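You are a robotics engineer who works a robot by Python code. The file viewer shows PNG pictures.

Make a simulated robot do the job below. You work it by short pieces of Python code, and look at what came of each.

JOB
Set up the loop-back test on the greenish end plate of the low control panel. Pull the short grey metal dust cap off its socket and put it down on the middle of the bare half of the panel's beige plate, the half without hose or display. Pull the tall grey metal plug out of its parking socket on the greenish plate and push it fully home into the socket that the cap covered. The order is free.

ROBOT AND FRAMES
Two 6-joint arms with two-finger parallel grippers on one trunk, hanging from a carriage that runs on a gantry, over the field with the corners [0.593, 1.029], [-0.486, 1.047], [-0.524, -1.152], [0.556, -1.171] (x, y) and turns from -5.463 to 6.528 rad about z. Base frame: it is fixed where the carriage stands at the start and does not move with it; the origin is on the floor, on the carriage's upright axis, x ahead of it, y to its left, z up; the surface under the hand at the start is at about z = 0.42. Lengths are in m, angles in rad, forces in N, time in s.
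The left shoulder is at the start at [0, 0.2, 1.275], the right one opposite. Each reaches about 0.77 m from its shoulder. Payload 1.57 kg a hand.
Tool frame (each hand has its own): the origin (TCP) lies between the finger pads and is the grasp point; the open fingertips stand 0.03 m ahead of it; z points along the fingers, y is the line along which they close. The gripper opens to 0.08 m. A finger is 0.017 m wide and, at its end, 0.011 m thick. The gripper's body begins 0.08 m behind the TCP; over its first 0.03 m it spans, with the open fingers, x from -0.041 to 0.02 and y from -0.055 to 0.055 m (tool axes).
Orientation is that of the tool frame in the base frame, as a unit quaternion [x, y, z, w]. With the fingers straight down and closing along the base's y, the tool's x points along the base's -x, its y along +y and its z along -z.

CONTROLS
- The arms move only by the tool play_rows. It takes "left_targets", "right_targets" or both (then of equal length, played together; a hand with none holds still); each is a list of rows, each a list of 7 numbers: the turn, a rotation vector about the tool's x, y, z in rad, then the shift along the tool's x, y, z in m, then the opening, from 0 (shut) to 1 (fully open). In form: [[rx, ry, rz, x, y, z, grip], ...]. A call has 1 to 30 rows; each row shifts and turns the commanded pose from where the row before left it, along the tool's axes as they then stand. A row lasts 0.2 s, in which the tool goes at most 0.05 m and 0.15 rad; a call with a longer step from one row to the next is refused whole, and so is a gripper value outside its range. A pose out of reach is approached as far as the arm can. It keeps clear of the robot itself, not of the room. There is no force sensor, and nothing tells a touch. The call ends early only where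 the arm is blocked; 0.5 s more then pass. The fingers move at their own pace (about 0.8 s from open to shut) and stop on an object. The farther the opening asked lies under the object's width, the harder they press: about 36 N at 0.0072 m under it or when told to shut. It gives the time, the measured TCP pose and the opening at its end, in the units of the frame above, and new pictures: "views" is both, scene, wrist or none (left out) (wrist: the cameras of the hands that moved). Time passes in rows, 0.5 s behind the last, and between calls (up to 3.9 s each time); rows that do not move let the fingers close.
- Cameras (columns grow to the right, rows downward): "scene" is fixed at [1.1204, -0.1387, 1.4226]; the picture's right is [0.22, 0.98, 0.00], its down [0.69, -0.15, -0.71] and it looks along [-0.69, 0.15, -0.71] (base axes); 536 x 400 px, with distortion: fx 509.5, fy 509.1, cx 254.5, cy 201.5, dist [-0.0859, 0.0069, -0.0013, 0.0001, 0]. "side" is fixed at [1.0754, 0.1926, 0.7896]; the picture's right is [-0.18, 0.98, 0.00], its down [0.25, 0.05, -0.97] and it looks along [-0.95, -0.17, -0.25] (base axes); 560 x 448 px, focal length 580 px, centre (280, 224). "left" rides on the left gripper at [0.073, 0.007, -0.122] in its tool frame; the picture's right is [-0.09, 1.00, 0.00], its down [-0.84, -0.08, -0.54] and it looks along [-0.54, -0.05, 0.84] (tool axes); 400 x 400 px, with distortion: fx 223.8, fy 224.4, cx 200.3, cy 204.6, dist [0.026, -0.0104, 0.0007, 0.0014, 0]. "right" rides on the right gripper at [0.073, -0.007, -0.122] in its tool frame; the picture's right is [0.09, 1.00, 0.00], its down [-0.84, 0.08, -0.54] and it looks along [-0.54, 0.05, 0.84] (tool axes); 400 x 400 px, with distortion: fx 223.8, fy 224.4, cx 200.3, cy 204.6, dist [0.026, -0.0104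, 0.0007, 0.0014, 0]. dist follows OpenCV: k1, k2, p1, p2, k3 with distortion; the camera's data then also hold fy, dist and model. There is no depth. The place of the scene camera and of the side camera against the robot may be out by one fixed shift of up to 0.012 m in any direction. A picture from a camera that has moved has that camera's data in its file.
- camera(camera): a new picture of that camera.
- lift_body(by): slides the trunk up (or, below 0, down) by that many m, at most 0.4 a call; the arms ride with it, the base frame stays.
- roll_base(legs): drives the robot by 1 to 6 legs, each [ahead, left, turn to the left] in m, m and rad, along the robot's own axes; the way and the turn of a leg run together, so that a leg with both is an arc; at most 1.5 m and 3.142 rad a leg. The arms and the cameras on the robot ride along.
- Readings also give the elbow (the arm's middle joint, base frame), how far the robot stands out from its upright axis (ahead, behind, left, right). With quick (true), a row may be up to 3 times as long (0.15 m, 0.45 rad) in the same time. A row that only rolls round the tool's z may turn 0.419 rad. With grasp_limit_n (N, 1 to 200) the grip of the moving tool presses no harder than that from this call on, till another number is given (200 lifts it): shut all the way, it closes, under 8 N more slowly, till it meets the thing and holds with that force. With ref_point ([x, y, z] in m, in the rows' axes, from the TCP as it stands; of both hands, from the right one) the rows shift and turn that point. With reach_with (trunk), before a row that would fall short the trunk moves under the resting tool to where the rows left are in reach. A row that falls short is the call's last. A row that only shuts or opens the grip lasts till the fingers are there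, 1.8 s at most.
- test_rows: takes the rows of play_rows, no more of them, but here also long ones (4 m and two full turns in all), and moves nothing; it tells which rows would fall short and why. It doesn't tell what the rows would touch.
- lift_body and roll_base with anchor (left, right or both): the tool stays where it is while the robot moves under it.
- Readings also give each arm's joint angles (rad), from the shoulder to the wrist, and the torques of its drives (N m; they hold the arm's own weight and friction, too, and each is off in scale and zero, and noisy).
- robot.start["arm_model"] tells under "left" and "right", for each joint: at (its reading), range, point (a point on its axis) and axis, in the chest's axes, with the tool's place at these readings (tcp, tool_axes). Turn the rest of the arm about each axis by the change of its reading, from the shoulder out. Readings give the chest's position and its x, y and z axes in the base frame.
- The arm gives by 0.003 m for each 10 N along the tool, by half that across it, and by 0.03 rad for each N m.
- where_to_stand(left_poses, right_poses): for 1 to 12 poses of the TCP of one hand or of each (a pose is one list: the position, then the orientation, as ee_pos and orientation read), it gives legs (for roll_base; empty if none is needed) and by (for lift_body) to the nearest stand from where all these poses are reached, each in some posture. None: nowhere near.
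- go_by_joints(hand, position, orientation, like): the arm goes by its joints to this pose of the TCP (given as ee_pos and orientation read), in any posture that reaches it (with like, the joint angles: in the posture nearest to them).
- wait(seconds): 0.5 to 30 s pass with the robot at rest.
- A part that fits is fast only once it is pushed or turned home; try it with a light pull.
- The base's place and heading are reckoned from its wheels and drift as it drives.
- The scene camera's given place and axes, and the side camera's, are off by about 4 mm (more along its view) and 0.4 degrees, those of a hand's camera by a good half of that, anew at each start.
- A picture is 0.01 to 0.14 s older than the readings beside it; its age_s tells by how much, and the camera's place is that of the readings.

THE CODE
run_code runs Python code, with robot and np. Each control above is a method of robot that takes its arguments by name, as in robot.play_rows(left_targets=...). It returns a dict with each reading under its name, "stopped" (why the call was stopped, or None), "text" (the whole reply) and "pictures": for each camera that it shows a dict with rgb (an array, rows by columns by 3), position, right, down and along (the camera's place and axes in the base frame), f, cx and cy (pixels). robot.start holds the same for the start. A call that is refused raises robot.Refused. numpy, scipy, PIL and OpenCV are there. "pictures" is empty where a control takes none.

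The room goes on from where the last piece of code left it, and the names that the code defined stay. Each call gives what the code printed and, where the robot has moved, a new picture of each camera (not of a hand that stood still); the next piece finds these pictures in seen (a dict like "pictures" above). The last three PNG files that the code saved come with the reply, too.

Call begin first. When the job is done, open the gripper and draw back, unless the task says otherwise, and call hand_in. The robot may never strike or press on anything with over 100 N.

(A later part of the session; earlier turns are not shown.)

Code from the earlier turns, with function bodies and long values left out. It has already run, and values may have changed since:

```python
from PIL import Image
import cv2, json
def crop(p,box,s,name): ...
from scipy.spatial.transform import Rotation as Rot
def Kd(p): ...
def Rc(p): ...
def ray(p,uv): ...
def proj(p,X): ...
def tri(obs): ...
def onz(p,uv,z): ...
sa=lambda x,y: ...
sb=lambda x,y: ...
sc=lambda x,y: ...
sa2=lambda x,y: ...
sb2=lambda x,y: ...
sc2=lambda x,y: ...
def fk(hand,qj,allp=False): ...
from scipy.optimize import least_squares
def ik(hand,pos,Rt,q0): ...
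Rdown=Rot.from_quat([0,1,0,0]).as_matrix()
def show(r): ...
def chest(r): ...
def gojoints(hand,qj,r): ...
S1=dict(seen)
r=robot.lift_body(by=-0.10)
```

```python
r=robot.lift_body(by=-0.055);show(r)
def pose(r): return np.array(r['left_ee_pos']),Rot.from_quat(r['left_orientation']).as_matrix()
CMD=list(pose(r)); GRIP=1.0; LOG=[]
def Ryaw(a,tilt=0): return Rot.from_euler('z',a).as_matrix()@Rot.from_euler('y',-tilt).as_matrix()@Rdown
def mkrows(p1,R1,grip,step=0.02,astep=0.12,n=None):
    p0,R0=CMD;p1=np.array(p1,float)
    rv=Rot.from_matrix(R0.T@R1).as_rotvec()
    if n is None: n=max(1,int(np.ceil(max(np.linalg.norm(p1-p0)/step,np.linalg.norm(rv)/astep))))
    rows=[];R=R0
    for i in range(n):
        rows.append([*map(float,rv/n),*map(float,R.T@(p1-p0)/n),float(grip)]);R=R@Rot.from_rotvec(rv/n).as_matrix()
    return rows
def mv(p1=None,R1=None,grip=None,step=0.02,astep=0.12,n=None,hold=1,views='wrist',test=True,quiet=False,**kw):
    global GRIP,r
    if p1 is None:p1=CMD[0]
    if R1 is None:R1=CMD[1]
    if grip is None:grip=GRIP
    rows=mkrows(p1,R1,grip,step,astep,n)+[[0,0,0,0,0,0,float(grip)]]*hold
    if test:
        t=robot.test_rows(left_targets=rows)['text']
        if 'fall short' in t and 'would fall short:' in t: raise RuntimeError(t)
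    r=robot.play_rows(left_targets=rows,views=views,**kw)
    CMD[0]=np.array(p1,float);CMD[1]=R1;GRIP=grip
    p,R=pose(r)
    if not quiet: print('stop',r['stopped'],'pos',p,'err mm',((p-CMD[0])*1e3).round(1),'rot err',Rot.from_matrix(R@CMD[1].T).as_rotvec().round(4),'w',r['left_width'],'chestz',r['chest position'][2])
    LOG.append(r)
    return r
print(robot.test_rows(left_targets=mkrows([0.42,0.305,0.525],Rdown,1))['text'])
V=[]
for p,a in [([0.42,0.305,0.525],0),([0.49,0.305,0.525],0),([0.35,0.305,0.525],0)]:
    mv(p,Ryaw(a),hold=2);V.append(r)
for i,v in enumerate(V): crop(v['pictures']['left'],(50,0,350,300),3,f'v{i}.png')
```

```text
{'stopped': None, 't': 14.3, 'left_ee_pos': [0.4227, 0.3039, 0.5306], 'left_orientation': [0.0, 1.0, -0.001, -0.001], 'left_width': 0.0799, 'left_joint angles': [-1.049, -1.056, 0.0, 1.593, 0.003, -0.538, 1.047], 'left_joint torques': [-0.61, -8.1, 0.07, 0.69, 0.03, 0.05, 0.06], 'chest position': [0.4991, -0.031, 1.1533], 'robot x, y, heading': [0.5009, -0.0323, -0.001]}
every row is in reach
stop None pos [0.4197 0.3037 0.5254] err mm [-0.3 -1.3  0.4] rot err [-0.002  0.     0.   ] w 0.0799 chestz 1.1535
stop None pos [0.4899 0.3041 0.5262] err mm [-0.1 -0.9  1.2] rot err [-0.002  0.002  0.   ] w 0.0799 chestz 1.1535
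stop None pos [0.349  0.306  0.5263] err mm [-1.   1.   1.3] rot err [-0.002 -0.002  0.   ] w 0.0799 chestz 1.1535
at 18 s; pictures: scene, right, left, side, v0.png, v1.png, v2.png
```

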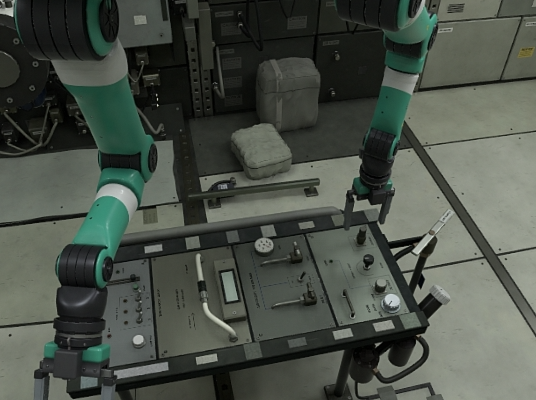

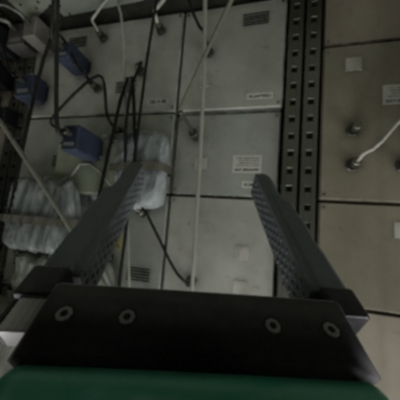

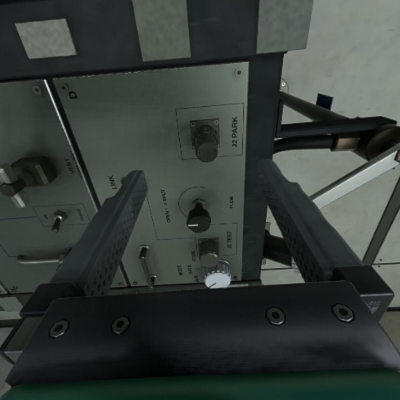

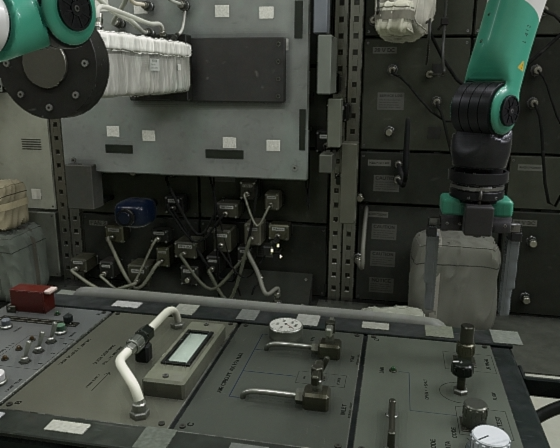

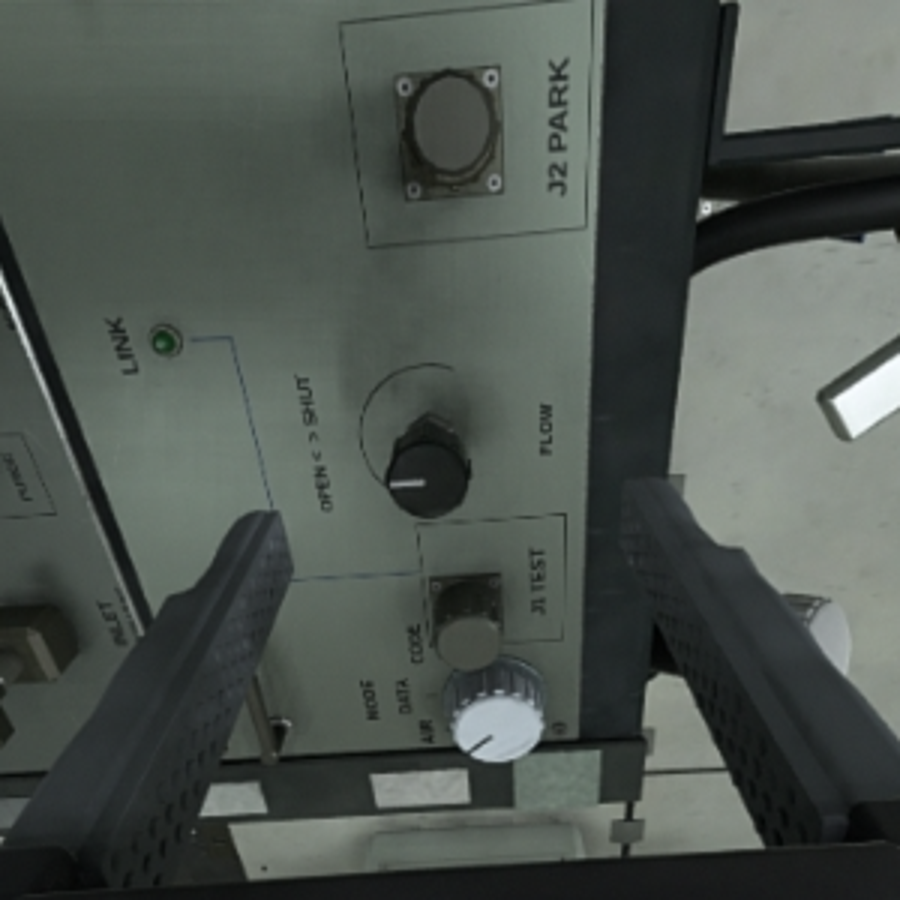

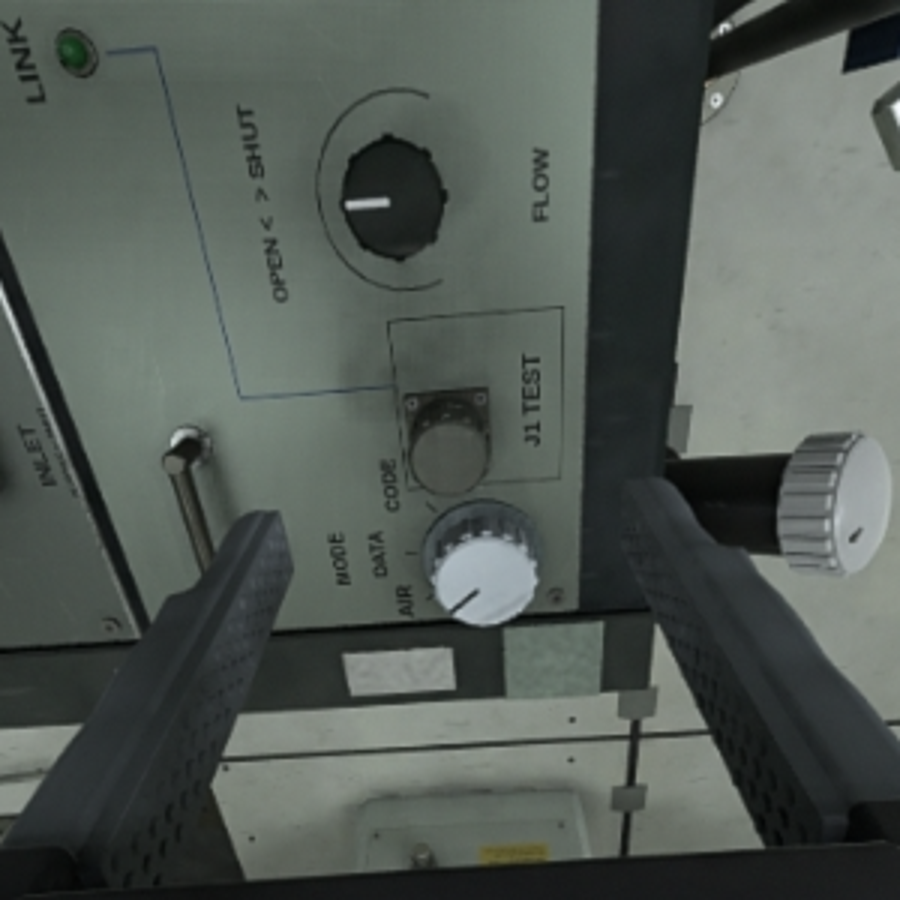

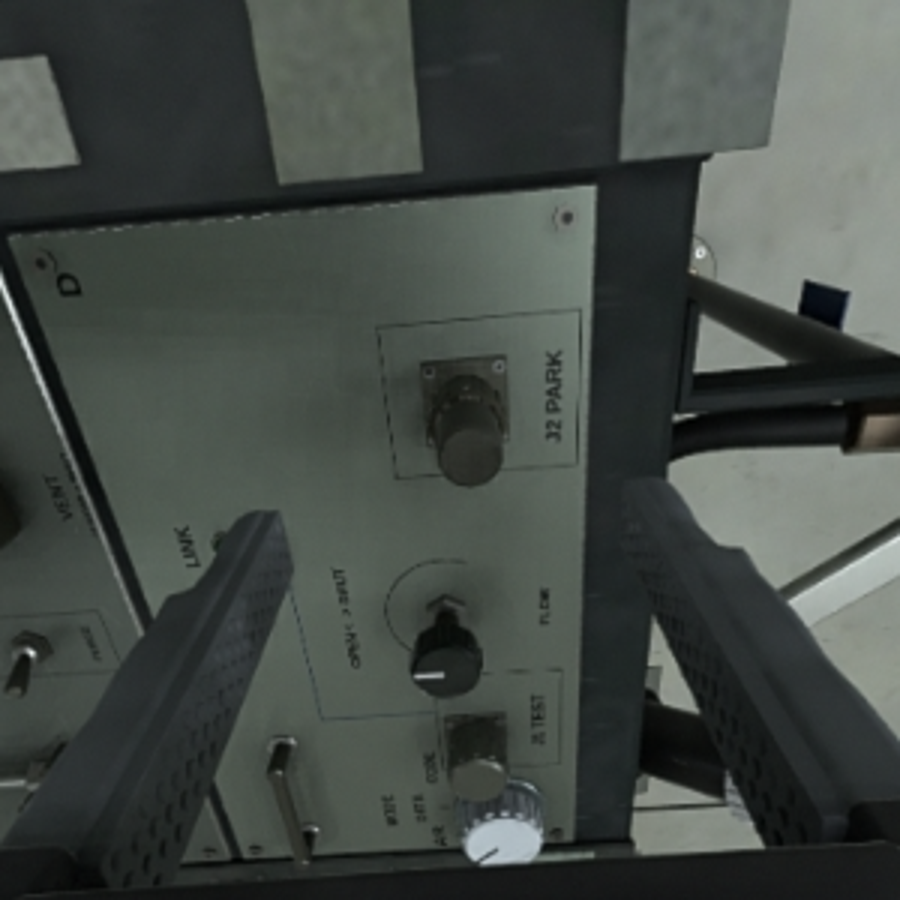

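```python
for p,a in [([0.38,0.29,0.525],np.pi/2),([0.46,0.29,0.525],np.pi/2),([0.46,0.32,0.525],-np.pi/2),([0.38,0.32,0.525],-np.pi/2)]:
    if abs(Rot.from_matrix(CMD[1].T@Ryaw(a)).magnitude())>2: mv(None,Ryaw(0),astep=0.14)
    mv(p,Ryaw(a),hold=2,astep=0.14);V.append(r);print(r['left_joint angles'])
for i,v in enumerate(V[3:6]): crop(v['pictures']['left'],(0,0,400,300),3,f'v{i}.png')
```

```text
stop None pos [0.3799 0.2897 0.5256] err mm [-0.1 -0.3  0.6] rot err [ 0.      0.     -0.0028] w 0.0799 chestz 1.1535
[-0.789, -1.056, 0.0, 1.525, 0.003, -0.469, 2.358]
stop None pos [0.4582 0.2882 0.5261] err mm [-1.8 -1.8  1.1] rot err [-0.0028  0.0028 -0.0028] w 0.0799 chestz 1.1535
[-1.237, -0.997, 0.0, 1.618, 0.005, -0.623, 2.803]
stop None pos [0.4598 0.2887 0.5245] err mm [-0.2 -1.3 -0.5] rot err [-0.002  0.    -0.004] w 0.0799 chestz 1.1535
stop None pos [0.4593 0.3186 0.525 ] err mm [-0.7 -1.4  0. ] rot err [-0.0028 -0.      0.0028] w 0.0799 chestz 1.1535
[-1.311, -1.037, 0.0, 1.557, 0.002, -0.517, -0.258]
stop None pos [0.3797 0.3183 0.5268] err mm [-0.3 -1.7  1.8] rot err [-0.0042 -0.0014  0.0042] w 0.0799 chestz 1.1535
[-0.895, -1.079, 0.0, 1.468, 0.003, -0.386, -0.674]
at 30 s; pictures: scene, left, side, v0.png, v1.png, v2.png
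```

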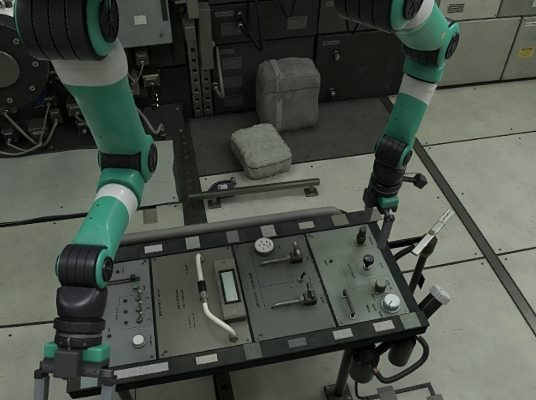

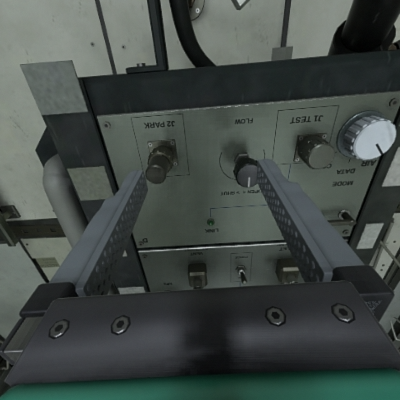

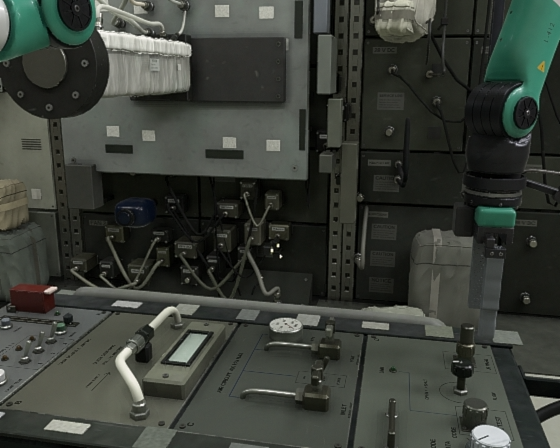

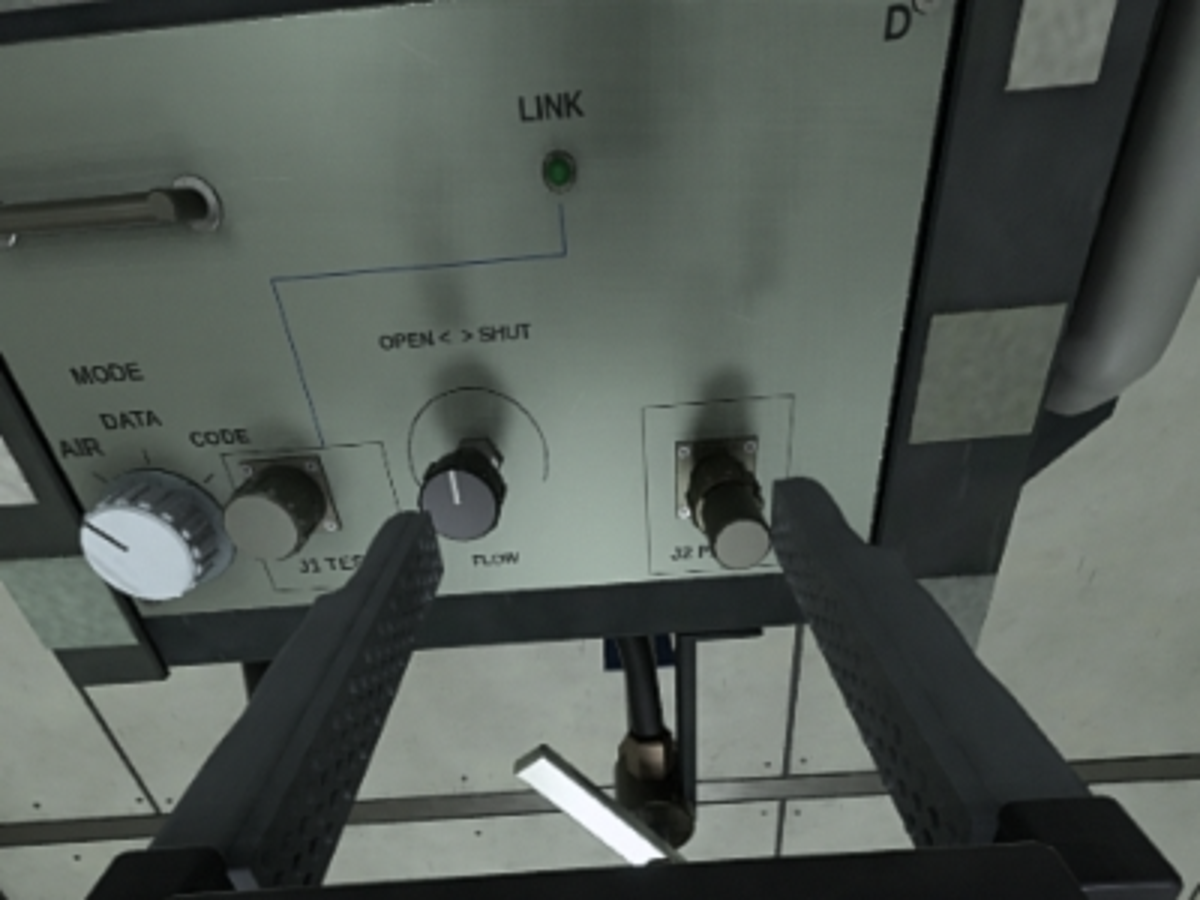

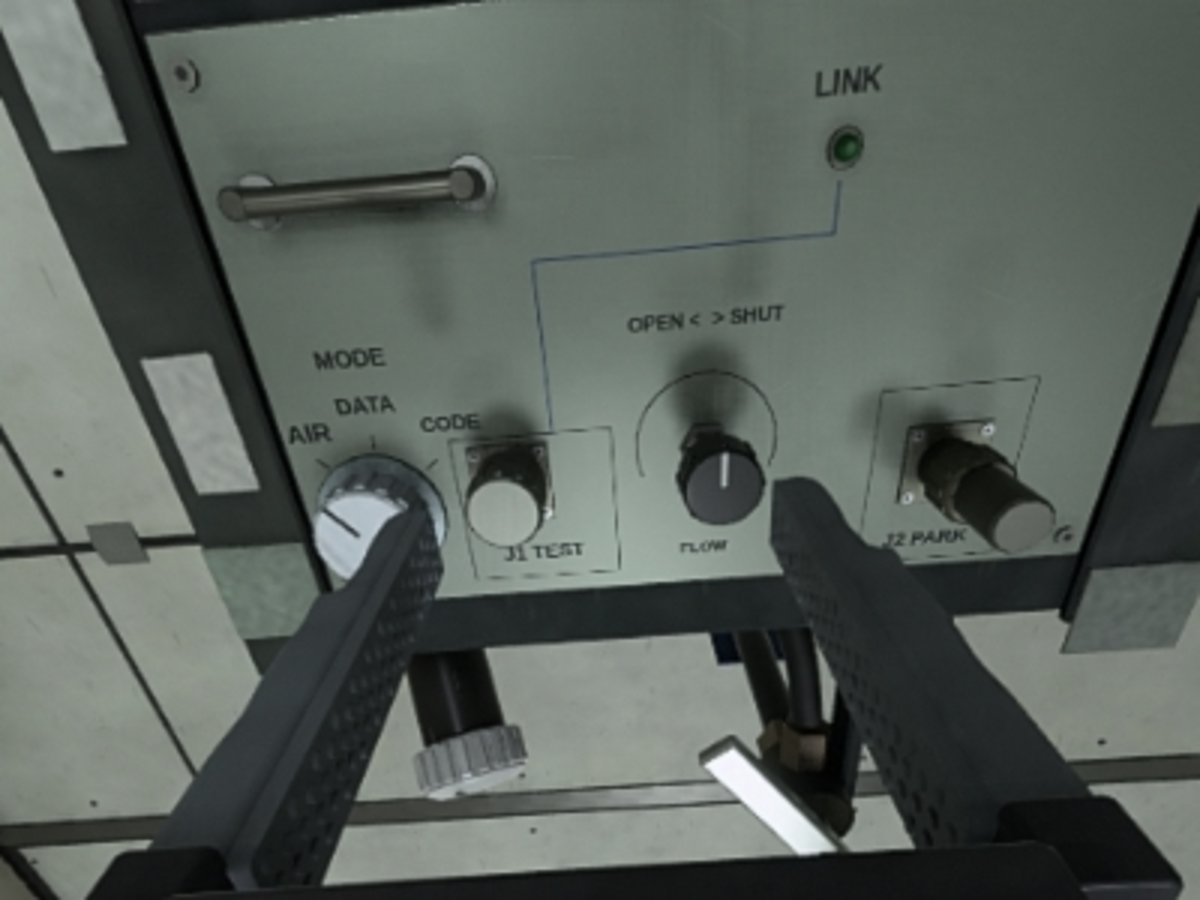

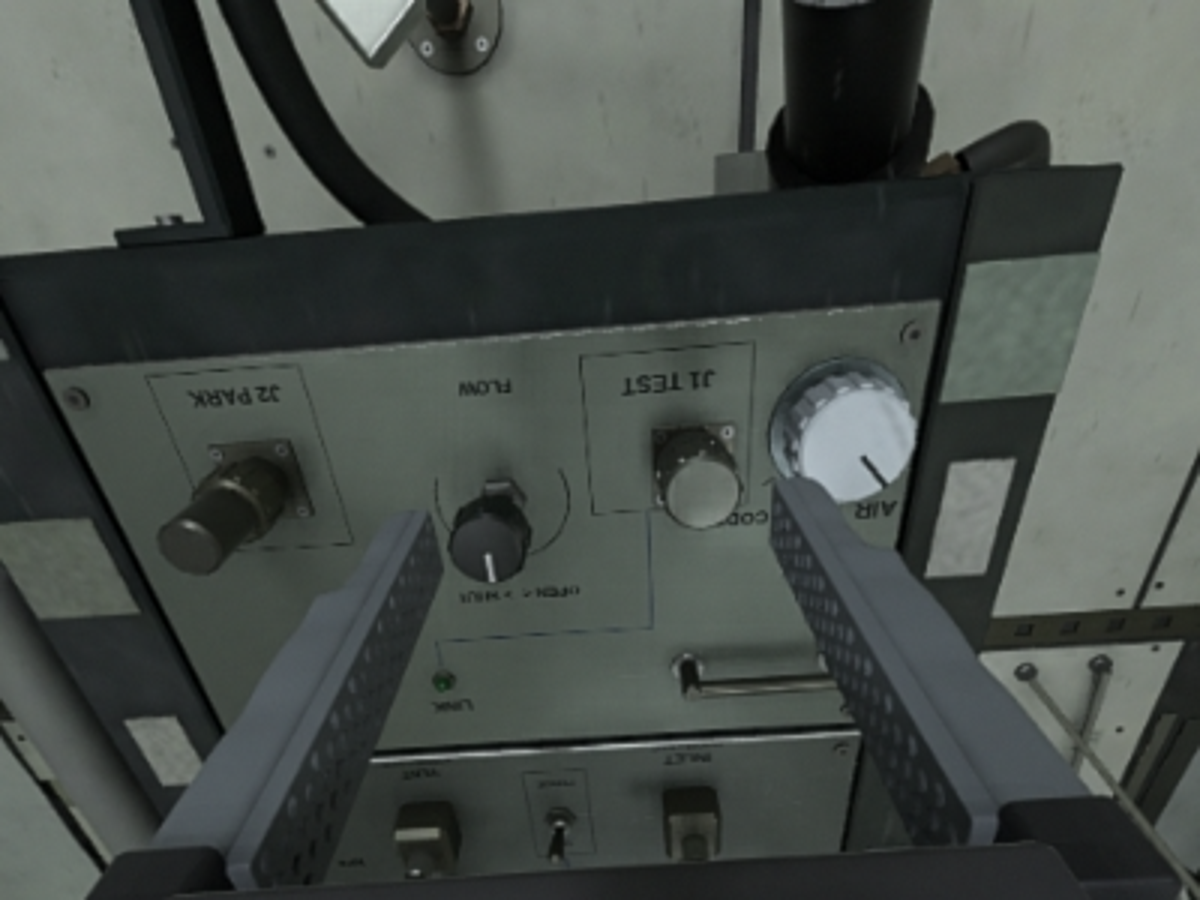

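```python
OB=[dict(B2mm=(339,23),B2pm=(368,247),B2pp=(586,227),B1mm=(417,524),B1mp=(565,514),B1pp=(562,639),b1=(231,338),S2mm=(404.5,87),S2mp=(491,78),S2pm=(414,190),S2pp=(494,183),S1mm=(436,586),S1mp=(494,583),plug=(453,124),cap=(468,642)),
dict(B1mm=(388,322),B1mp=(563,307),B1pp=(559,478),b1=(156,48),b2=(241,398),S1mm=(412,403),S1mp=(481,398),cap=(449,459)),
dict(B2mm=(377,327),B2mp=(580,310),B2pm=(397,479),B2pp=(577,465),B1mp=(561,670),B1pp=(559,763),b2=(322,719),S2mm=(429,372),S2mp=(499,367),plug=(470,457),cap=(478,780)),
dict(B2mm=(793,395),B2pm=(643,407),B2pp=(650,574),B1mm=(382,442),B1pm=(222,455),B1pp=(274,590),b1=(565,254),b2=(273,281),S2mm=(748,447),S2pm=(684,452),S2pp=(685,512),S1mm=(312,465),S1pm=(247,470),S1mp=(331,524),plug=(742,544),cap=(260,527)),
dict(B2mm=(1039,377),B2pm=(882,392),B1mm=(610,427),B1pm=(449,441),B1mp=(620,569),B1pp=(477,578),b1=(835,234),b2=(533,262),S2mm=(988,430),S2pm=(918,436),S2pp=(908,497),S1mm=(540,451),S1pm=(474,456),plug=(1024,526),cap=(504,512)),
dict(B2mp=(147,376),B2pp=(298,366),B2pm=(352,544),B1mp=(581,357),B1pp=(753,343),B1mm=(593,514),b1=(437,642),b2=(652,628),S2mp=(216,454),S2pp=(282,450),S2pm=(303,510),S1pp=(727,432),S1mp=(660,437),plug=(190,547),cap=(703,494))]
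OBS=[{k:((u+.5)/3-.5+(50 if i<3 else 0),(v+.5)/3-.5) for k,(u,v) in o.items()} for i,o in enumerate(OB)]
names=sorted({k for o in OBS for k in o})
X0={k:tri([(V[i]['pictures']['left'],o[k]) for i,o in enumerate(OBS) if k in o])[0] for k in names}
# nominal mount
for v in V:
    p,R=pose(v);c=v['pictures']['left'];print((R.T@(c['position']-p)).round(4),Rot.from_matrix(R.T@Rc(c).T).as_rotvec().round(4))
def adj(c,he,dp=np.zeros(6)):
    # he: mount correction (camera axes), dp: pose correction (world, about camera)
    c=dict(c);Rw=Rc(c).T
    pos=c['position']+Rw@he[:3]+dp[:3]
    Rw=Rot.from_rotvec(dp[3:]).as_matrix()@Rw@Rot.from_rotvec(he[3:]).as_matrix()
    c['position']=pos;c['right'],c['down'],c['along']=Rw.T;return c
nv=len(OBS)
def res(x):
    he=x[:6];dps=x[6:6+6*nv].reshape(nv,6);X=dict(zip(names,x[6+6*nv:].reshape(-1,3)));out=[]
    for i,o in enumerate(OBS):
        c=adj(V[i]['pictures']['left'],he,dps[i]);ks=list(o)
        out.append(((proj(c,[X[k] for k in ks])-np.array([o[k] for k in ks]))/0.3).ravel())
    out+= [he[:3]/0.002,he[3:]/0.004,dps[:,:3].ravel()/0.0005,dps[:,3:].ravel()/0.0012]
    return np.concatenate(out)
s=least_squares(res,np.r_[np.zeros(6+6*nv),np.concatenate([X0[k] for k in names])],x_scale=0.001)
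HE=s.x[:6];DPS=s.x[6:6+6*nv].reshape(nv,6);X=dict(zip(names,s.x[6+6*nv:].reshape(-1,3)))
print('rms',np.sqrt(np.mean(s.fun**2)),'HE',(HE*1e3).round(2));print((DPS*1e3).round(2))
for k in names: print(k,X[k].round(4),X0[k].round(4))
print('J1',np.mean([X[k] for k in names if k[:2]=='S1'],0),'J2',np.mean([X[k] for k in names if k[:2]=='S2'],0))
```

```text
[ 0.0719  0.0079 -0.1227] [-0.4305 -0.476   1.6142]
[ 0.0729  0.0071 -0.1217] [-0.4328 -0.4774  1.6127]
[ 0.072   0.0052 -0.1211] [-0.4324 -0.4738  1.615 ]
[ 0.0717  0.0074 -0.1219] [-0.4346 -0.4721  1.6114]
[ 0.0736  0.0067 -0.1204] [-0.4344 -0.4774  1.6117]
[ 0.0723  0.0068 -0.1205] [-0.4323 -0.4777  1.6133]
[ 0.0727  0.0075 -0.1202] [-0.432  -0.4741  1.6149]
rms 0.6300323465012225 HE [-1.07  1.34  0.89 -1.23  6.32  2.5 ]
[[ 0.16 -0.75 -0.73 -0.54 -0.03 -0.27]
 [-0.09 -0.08 -0.29  0.06  0.24  0.36]
 [-0.54  0.48  0.28  0.08 -0.14  0.38]
 [ 0.43 -0.07 -0.19 -0.31 -0.16 -0.32]
 [-0.33  0.52  0.1   0.41  0.8   0.16]
 [ 0.37 -0.11  0.83 -0.13 -0.35 -0.18]]
B1mm [0.454  0.2875 0.4214] [0.4542 0.2871 0.4167]
B1mp [0.4551 0.3418 0.422 ] [0.4551 0.3422 0.4179]
B1pm [0.5093 0.287  0.4215] [0.5108 0.2854 0.4197]
B1pp [0.5101 0.3406 0.422 ] [0.5113 0.3408 0.418 ]
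B2mm [0.3148 0.2849 0.4218] [0.3133 0.2841 0.4173]
B2mp [0.3159 0.3481 0.4217] [0.3144 0.3488 0.4197]
B2pm [0.3643 0.2842 0.4225] [0.3633 0.2837 0.4186]
B2pp [0.3653 0.3474 0.4227] [0.3642 0.348  0.4196]
S1mm [0.4785 0.2922 0.4251] [0.4796 0.2916 0.4206]
S1mp [0.4792 0.3146 0.4248] [0.4794 0.3148 0.4213]
S1pm [0.5013 0.292  0.4244] [0.5026 0.2905 0.4225]
S1pp [ 1.2147 -1.1666 -3.9193] [0.4514 0.4227 0.7381]
S2mm [0.3292 0.2998 0.4249] [0.3279 0.2994 0.4205]
S2mp [0.3295 0.3222 0.4251] [0.3277 0.3228 0.4231]
S2pm [0.3515 0.2996 0.4246] [0.3497 0.2997 0.4194]
S2pp [0.3518 0.3217 0.4249] [0.35   0.3222 0.4196]
b1 [0.3847 0.2374 0.4226] [0.3834 0.2359 0.4178]
b2 [0.4726 0.2362 0.4224] [0.473  0.2345 0.4187]
cap [0.4903 0.3031 0.448 ] [0.4911 0.3029 0.4443]
plug [0.3404 0.311  0.4734] [0.3389 0.3111 0.4702]
J1 [ 0.66841647 -0.06697296 -0.66127091] J2 [0.34049511 0.31083856 0.42488465]
at 30 s; pictures: none, as the robot has not moved
```

```python
mv([0.42,0.305,0.525],Ryaw(0),astep=0.14,views='none')
mv([0.4903,0.3038,0.525],Ryaw(0),grip=0.6,views='none')
mv([0.4903,0.3038,0.485],hold=3,step=0.01,views='both')
def look(box=(130,100,290,240),s=6,name='l.png',rr=None):
    rr=rr or r
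    crop(rr['pictures']['left'],box,s,name)
look()
sd=robot.camera(camera='side')['pictures']['side'];crop(sd,(410,300,560,448),6,'s.png')
```

```text
stop None pos [0.4206 0.3051 0.525 ] err mm [0.6 0.1 0. ] rot err [ 0.    -0.002 -0.002] w 0.0799 chestz 1.1535
stop None pos [0.4907 0.3035 0.5248] err mm [ 0.4 -0.3 -0.2] rot err [ 0.    -0.002  0.   ] w 0.0481 chestz 1.1535
stop None pos [0.4903 0.3037 0.4864] err mm [ 0.  -0.1  1.4] rot err [ 0.    -0.002 -0.002] w 0.0481 chestz 1.1535
at 36 s; pictures: scene, left, side, l.png, s.png
```

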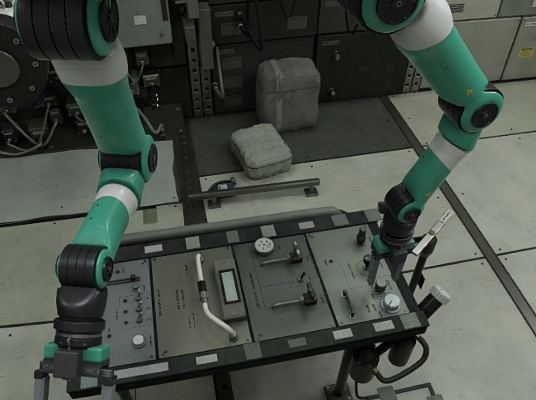

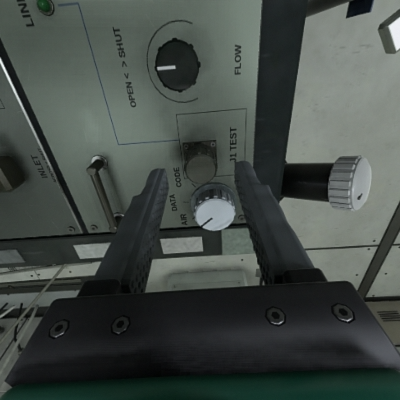

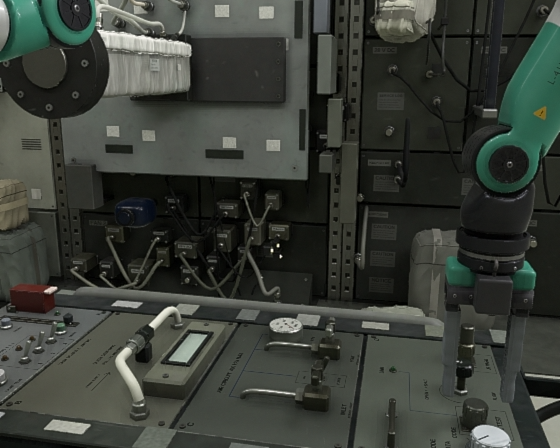

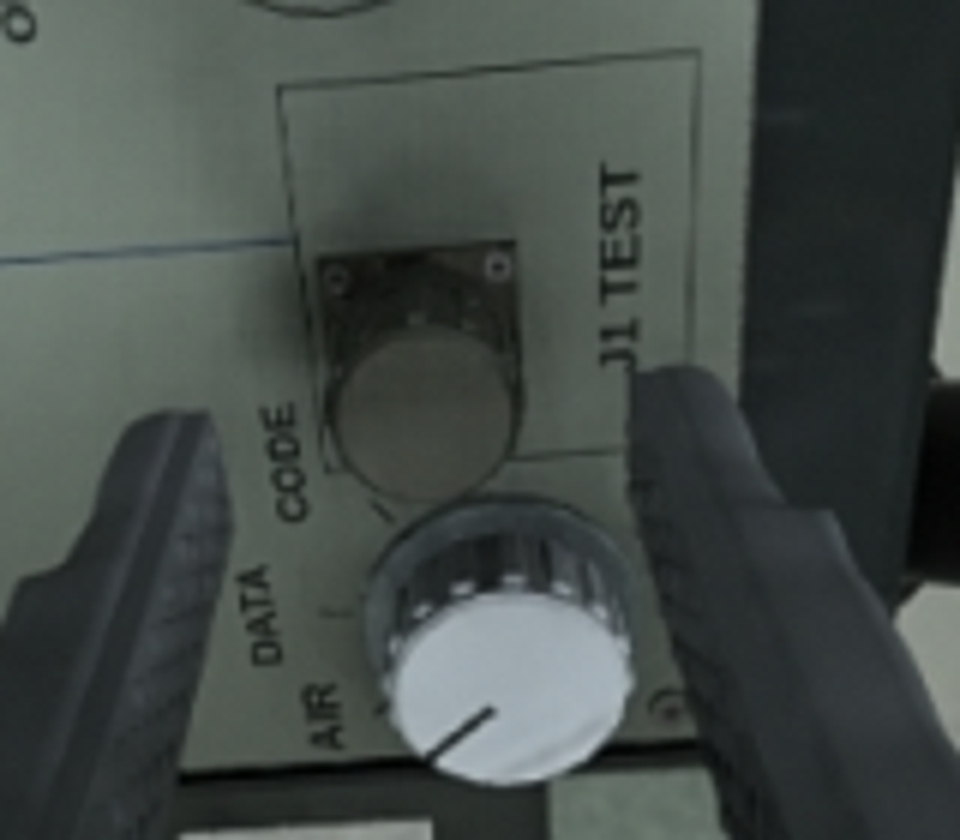

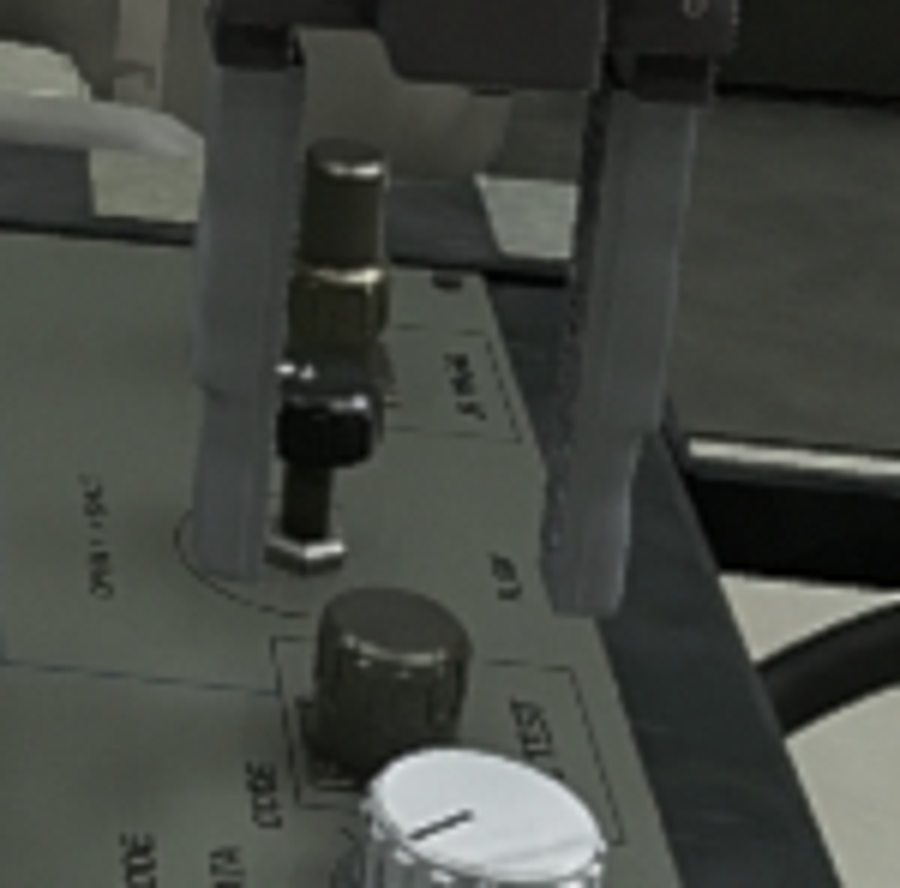

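```python
def camof(rr): return adj(rr['pictures']['left'],HE)
def circ(c,rad,n=60): 
    a=np.linspace(0,2*np.pi,n);return np.array(c)+rad*np.c_[np.cos(a),np.sin(a),0*a]
def overlay(c,curves,box,s,name,gain=1.0):
    im=np.array(Image.fromarray(c['rgb']).crop(box).resize(((box[2]-box[0])*s,(box[3]-box[1])*s),Image.BICUBIC))
    im=np.clip(im.astype(float)*gain,0,255).astype(np.uint8)
    for pts,col in curves:
        uv=(proj(c,pts)-np.array(box[:2])+.5)*s-.5
        for u in uv: cv2.circle(im,(int(round(u[0])),int(round(u[1]))),1,col,-1)
    Image.fromarray(im).save(name)
def tips(rr):
    p,R=pose(rr);w=rr['left_width']/2
    return np.array([p+R@[x,s*w,0.03] for s in(-1,1) for x in np.linspace(-.0085,.0085,9)])
overlay(camof(r),[(tips(r),(255,0,0)),(circ(X['cap'],0.012),(255,255,0)),(np.array([X[k] for k in names if k!='S1pp']),(0,255,255))],(130,100,290,240),6,'l.png',1.6)
overlay(r['pictures']['left'],[(tips(r),(255,0,0)),(circ(X0['cap'],0.012),(255,255,0))],(130,100,290,240),6,'l2.png',1.6)
```

```text
at 36 s; pictures: l.png, l2.png
```

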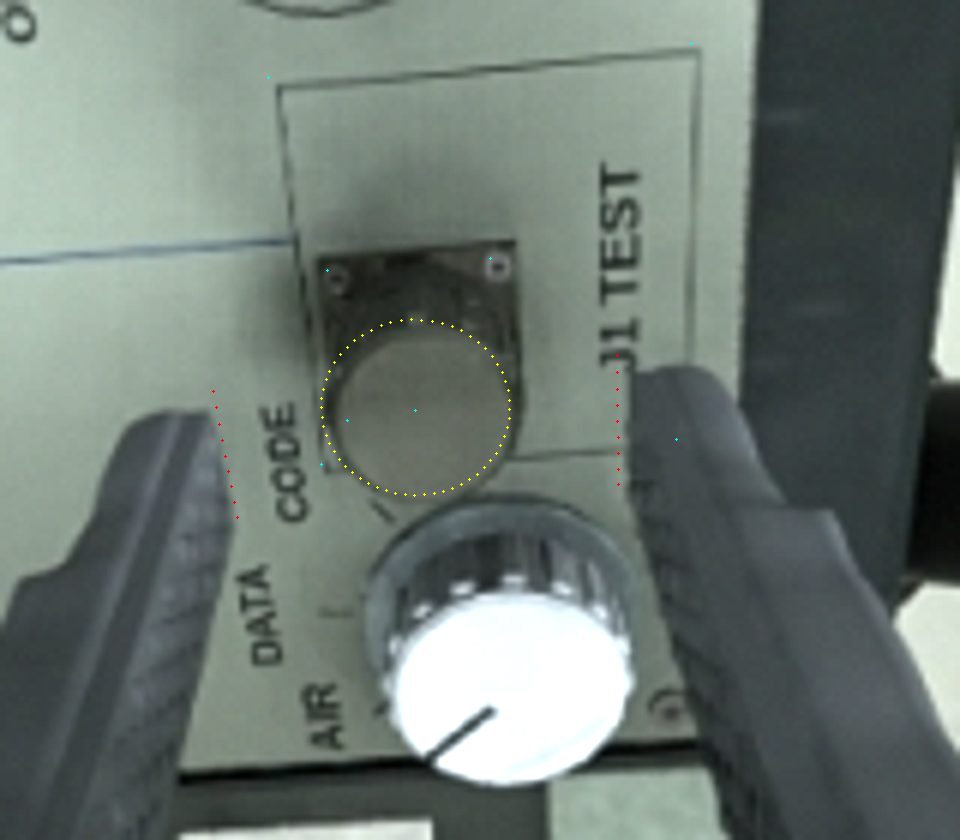

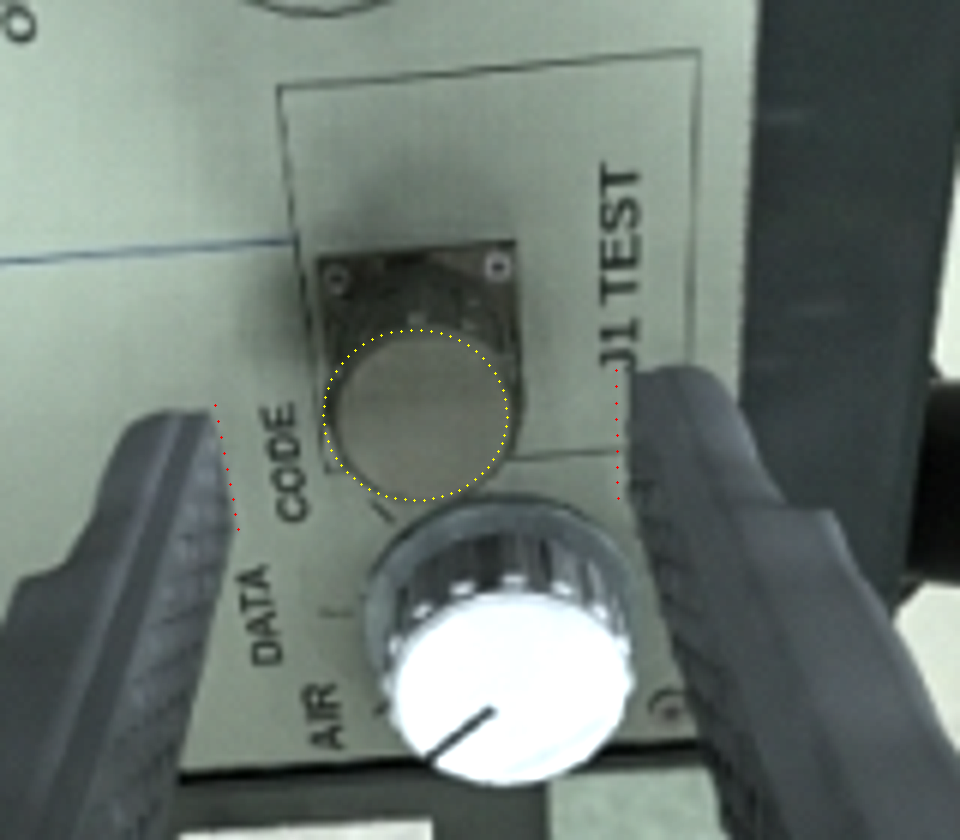

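```python
mv([0.4906,0.3040,0.459],hold=2,step=0.007)
look(name='l0.png')
mv(grip=0.0,hold=4)
look();print(r['left_joint torques'])
sd=robot.camera(camera='side')['pictures']['side'];crop(sd,(410,300,560,448),6,'s.png')
```

```text
stop None pos [0.4904 0.3032 0.4592] err mm [-0.2 -0.8  0.2] rot err [ 0.    -0.002 -0.002] w 0.0481 chestz 1.1535
stop None pos [0.4899 0.3038 0.4598] err mm [-0.7 -0.2  0.8] rot err [ 0.004 -0.002 -0.002] w 0.0242 chestz 1.1535
[-0.21, -5.11, 0.05, 1.59, 0.06, 0.61, 0.04]
at 39 s; pictures: scene, left, side, l0.png, l.png, s.png
```

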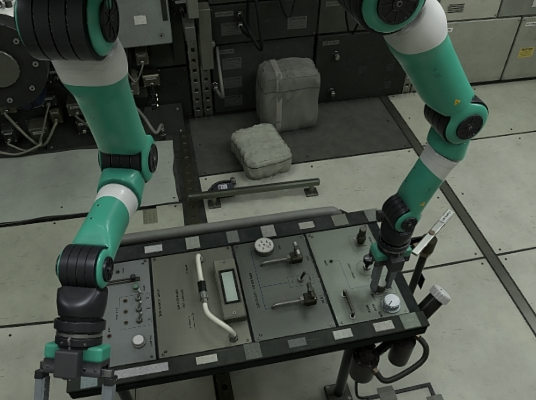

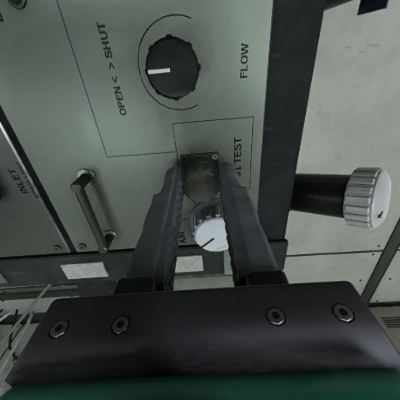

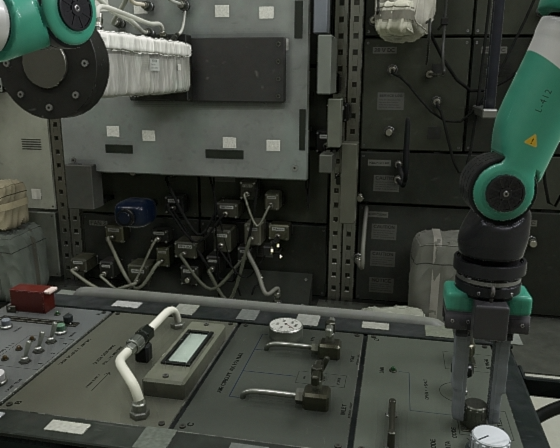

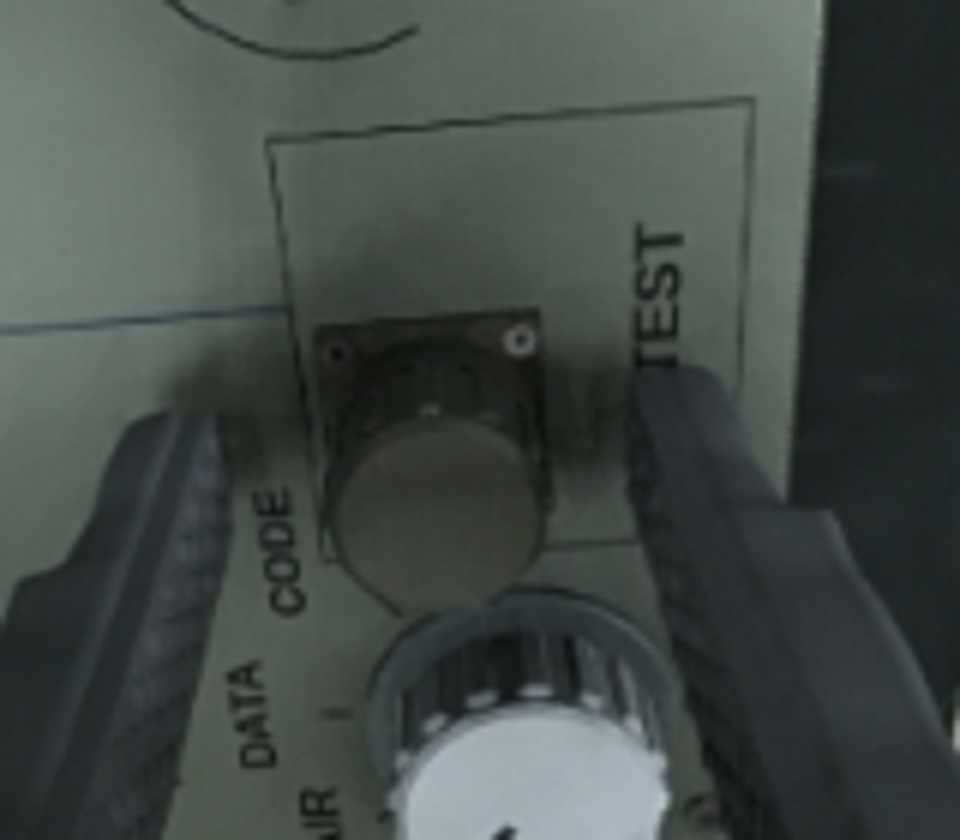

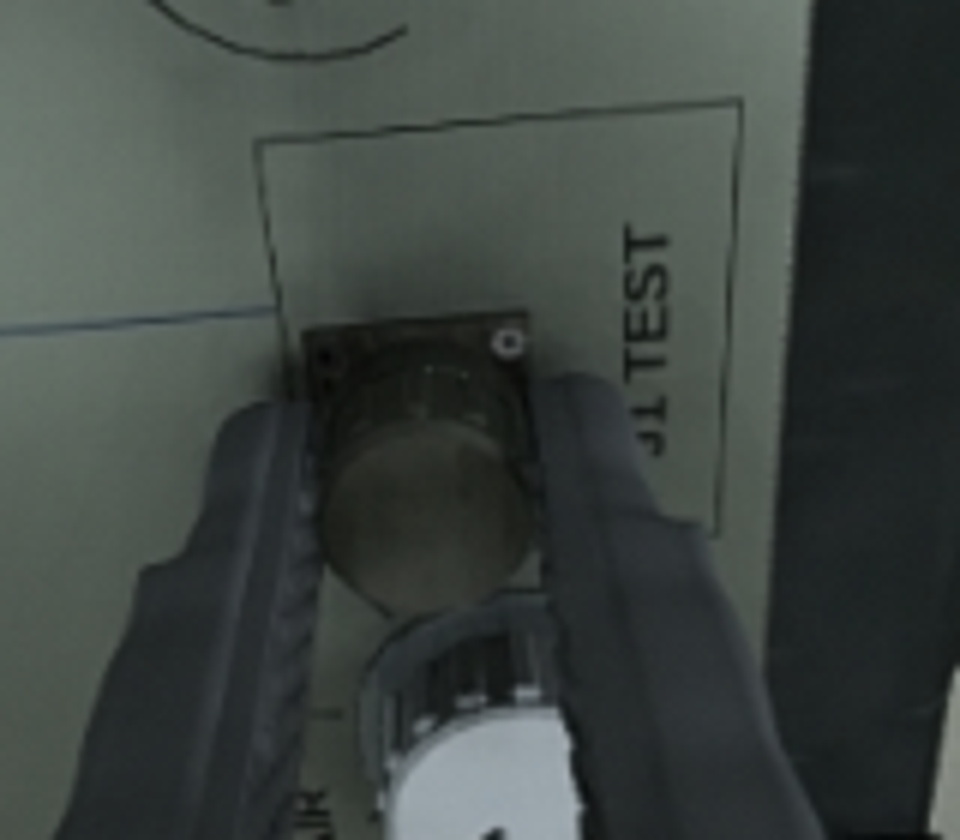

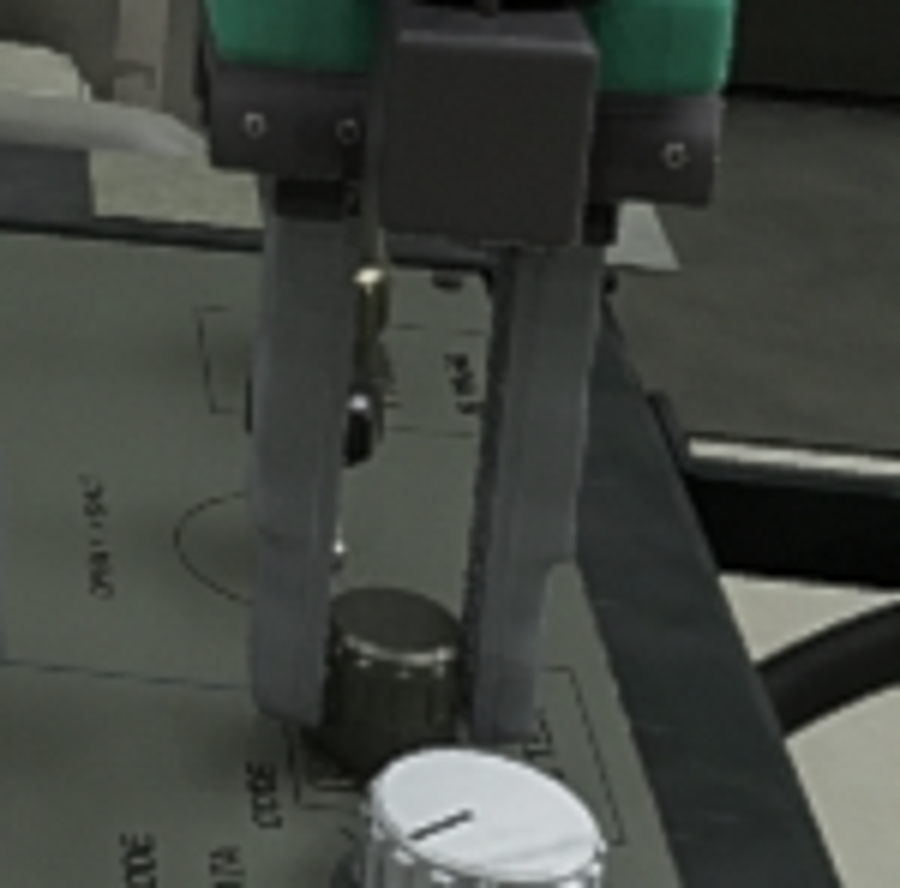

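```python
CAPG=r
mv([0.4906,0.3050,0.459],hold=1,views='none');print(r['left_joint torques'])
for z in (0.463,0.467,0.471,0.476):
    mv([0.4906,0.3050,z],hold=1,step=0.002);print(r['left_joint torques'])
look()
sd=robot.camera(camera='side')['pictures']['side'];crop(sd,(410,300,560,448),6,'s.png')
```

```text
stop None pos [0.4899 0.3039 0.4598] err mm [-0.7 -1.1  0.8] rot err [ 0.002 -0.002 -0.002] w 0.0242 chestz 1.1535
[-0.74, -6.66, 0.01, 0.93, 0.13, 0.36, 0.06]
stop None pos [0.4897 0.3038 0.463 ] err mm [-0.9 -1.2  0. ] rot err [ 0.    -0.002 -0.004] w 0.0242 chestz 1.1535
[-0.87, -7.46, 0.15, 0.71, 0.06, -0.12, 0.08]
stop None pos [0.4901 0.3028 0.4675] err mm [-0.5 -2.2  0.5] rot err [ 0.    -0.002 -0.004] w 0.0242 chestz 1.1535
[-0.8, -7.73, 0.15, 0.87, -0.04, -0.14, 0.09]
stop None pos [0.4909 0.304  0.4714] err mm [ 0.3 -1.   0.4] rot err [ 0.    -0.002 -0.004] w 0.0242 chestz 1.1535
[-0.4, -7.75, 0.07, 0.88, 0.0, -0.13, 0.02]
stop None pos [0.4907 0.3031 0.4757] err mm [ 0.1 -1.9 -0.3] rot err [ 0.    -0.002 -0.004] w 0.0251 chestz 1.1535
[-0.24, -7.63, 0.05, 0.99, 0.0, -0.11, 0.03]
at 43 s; pictures: scene, left, side, l.png, s.png
```

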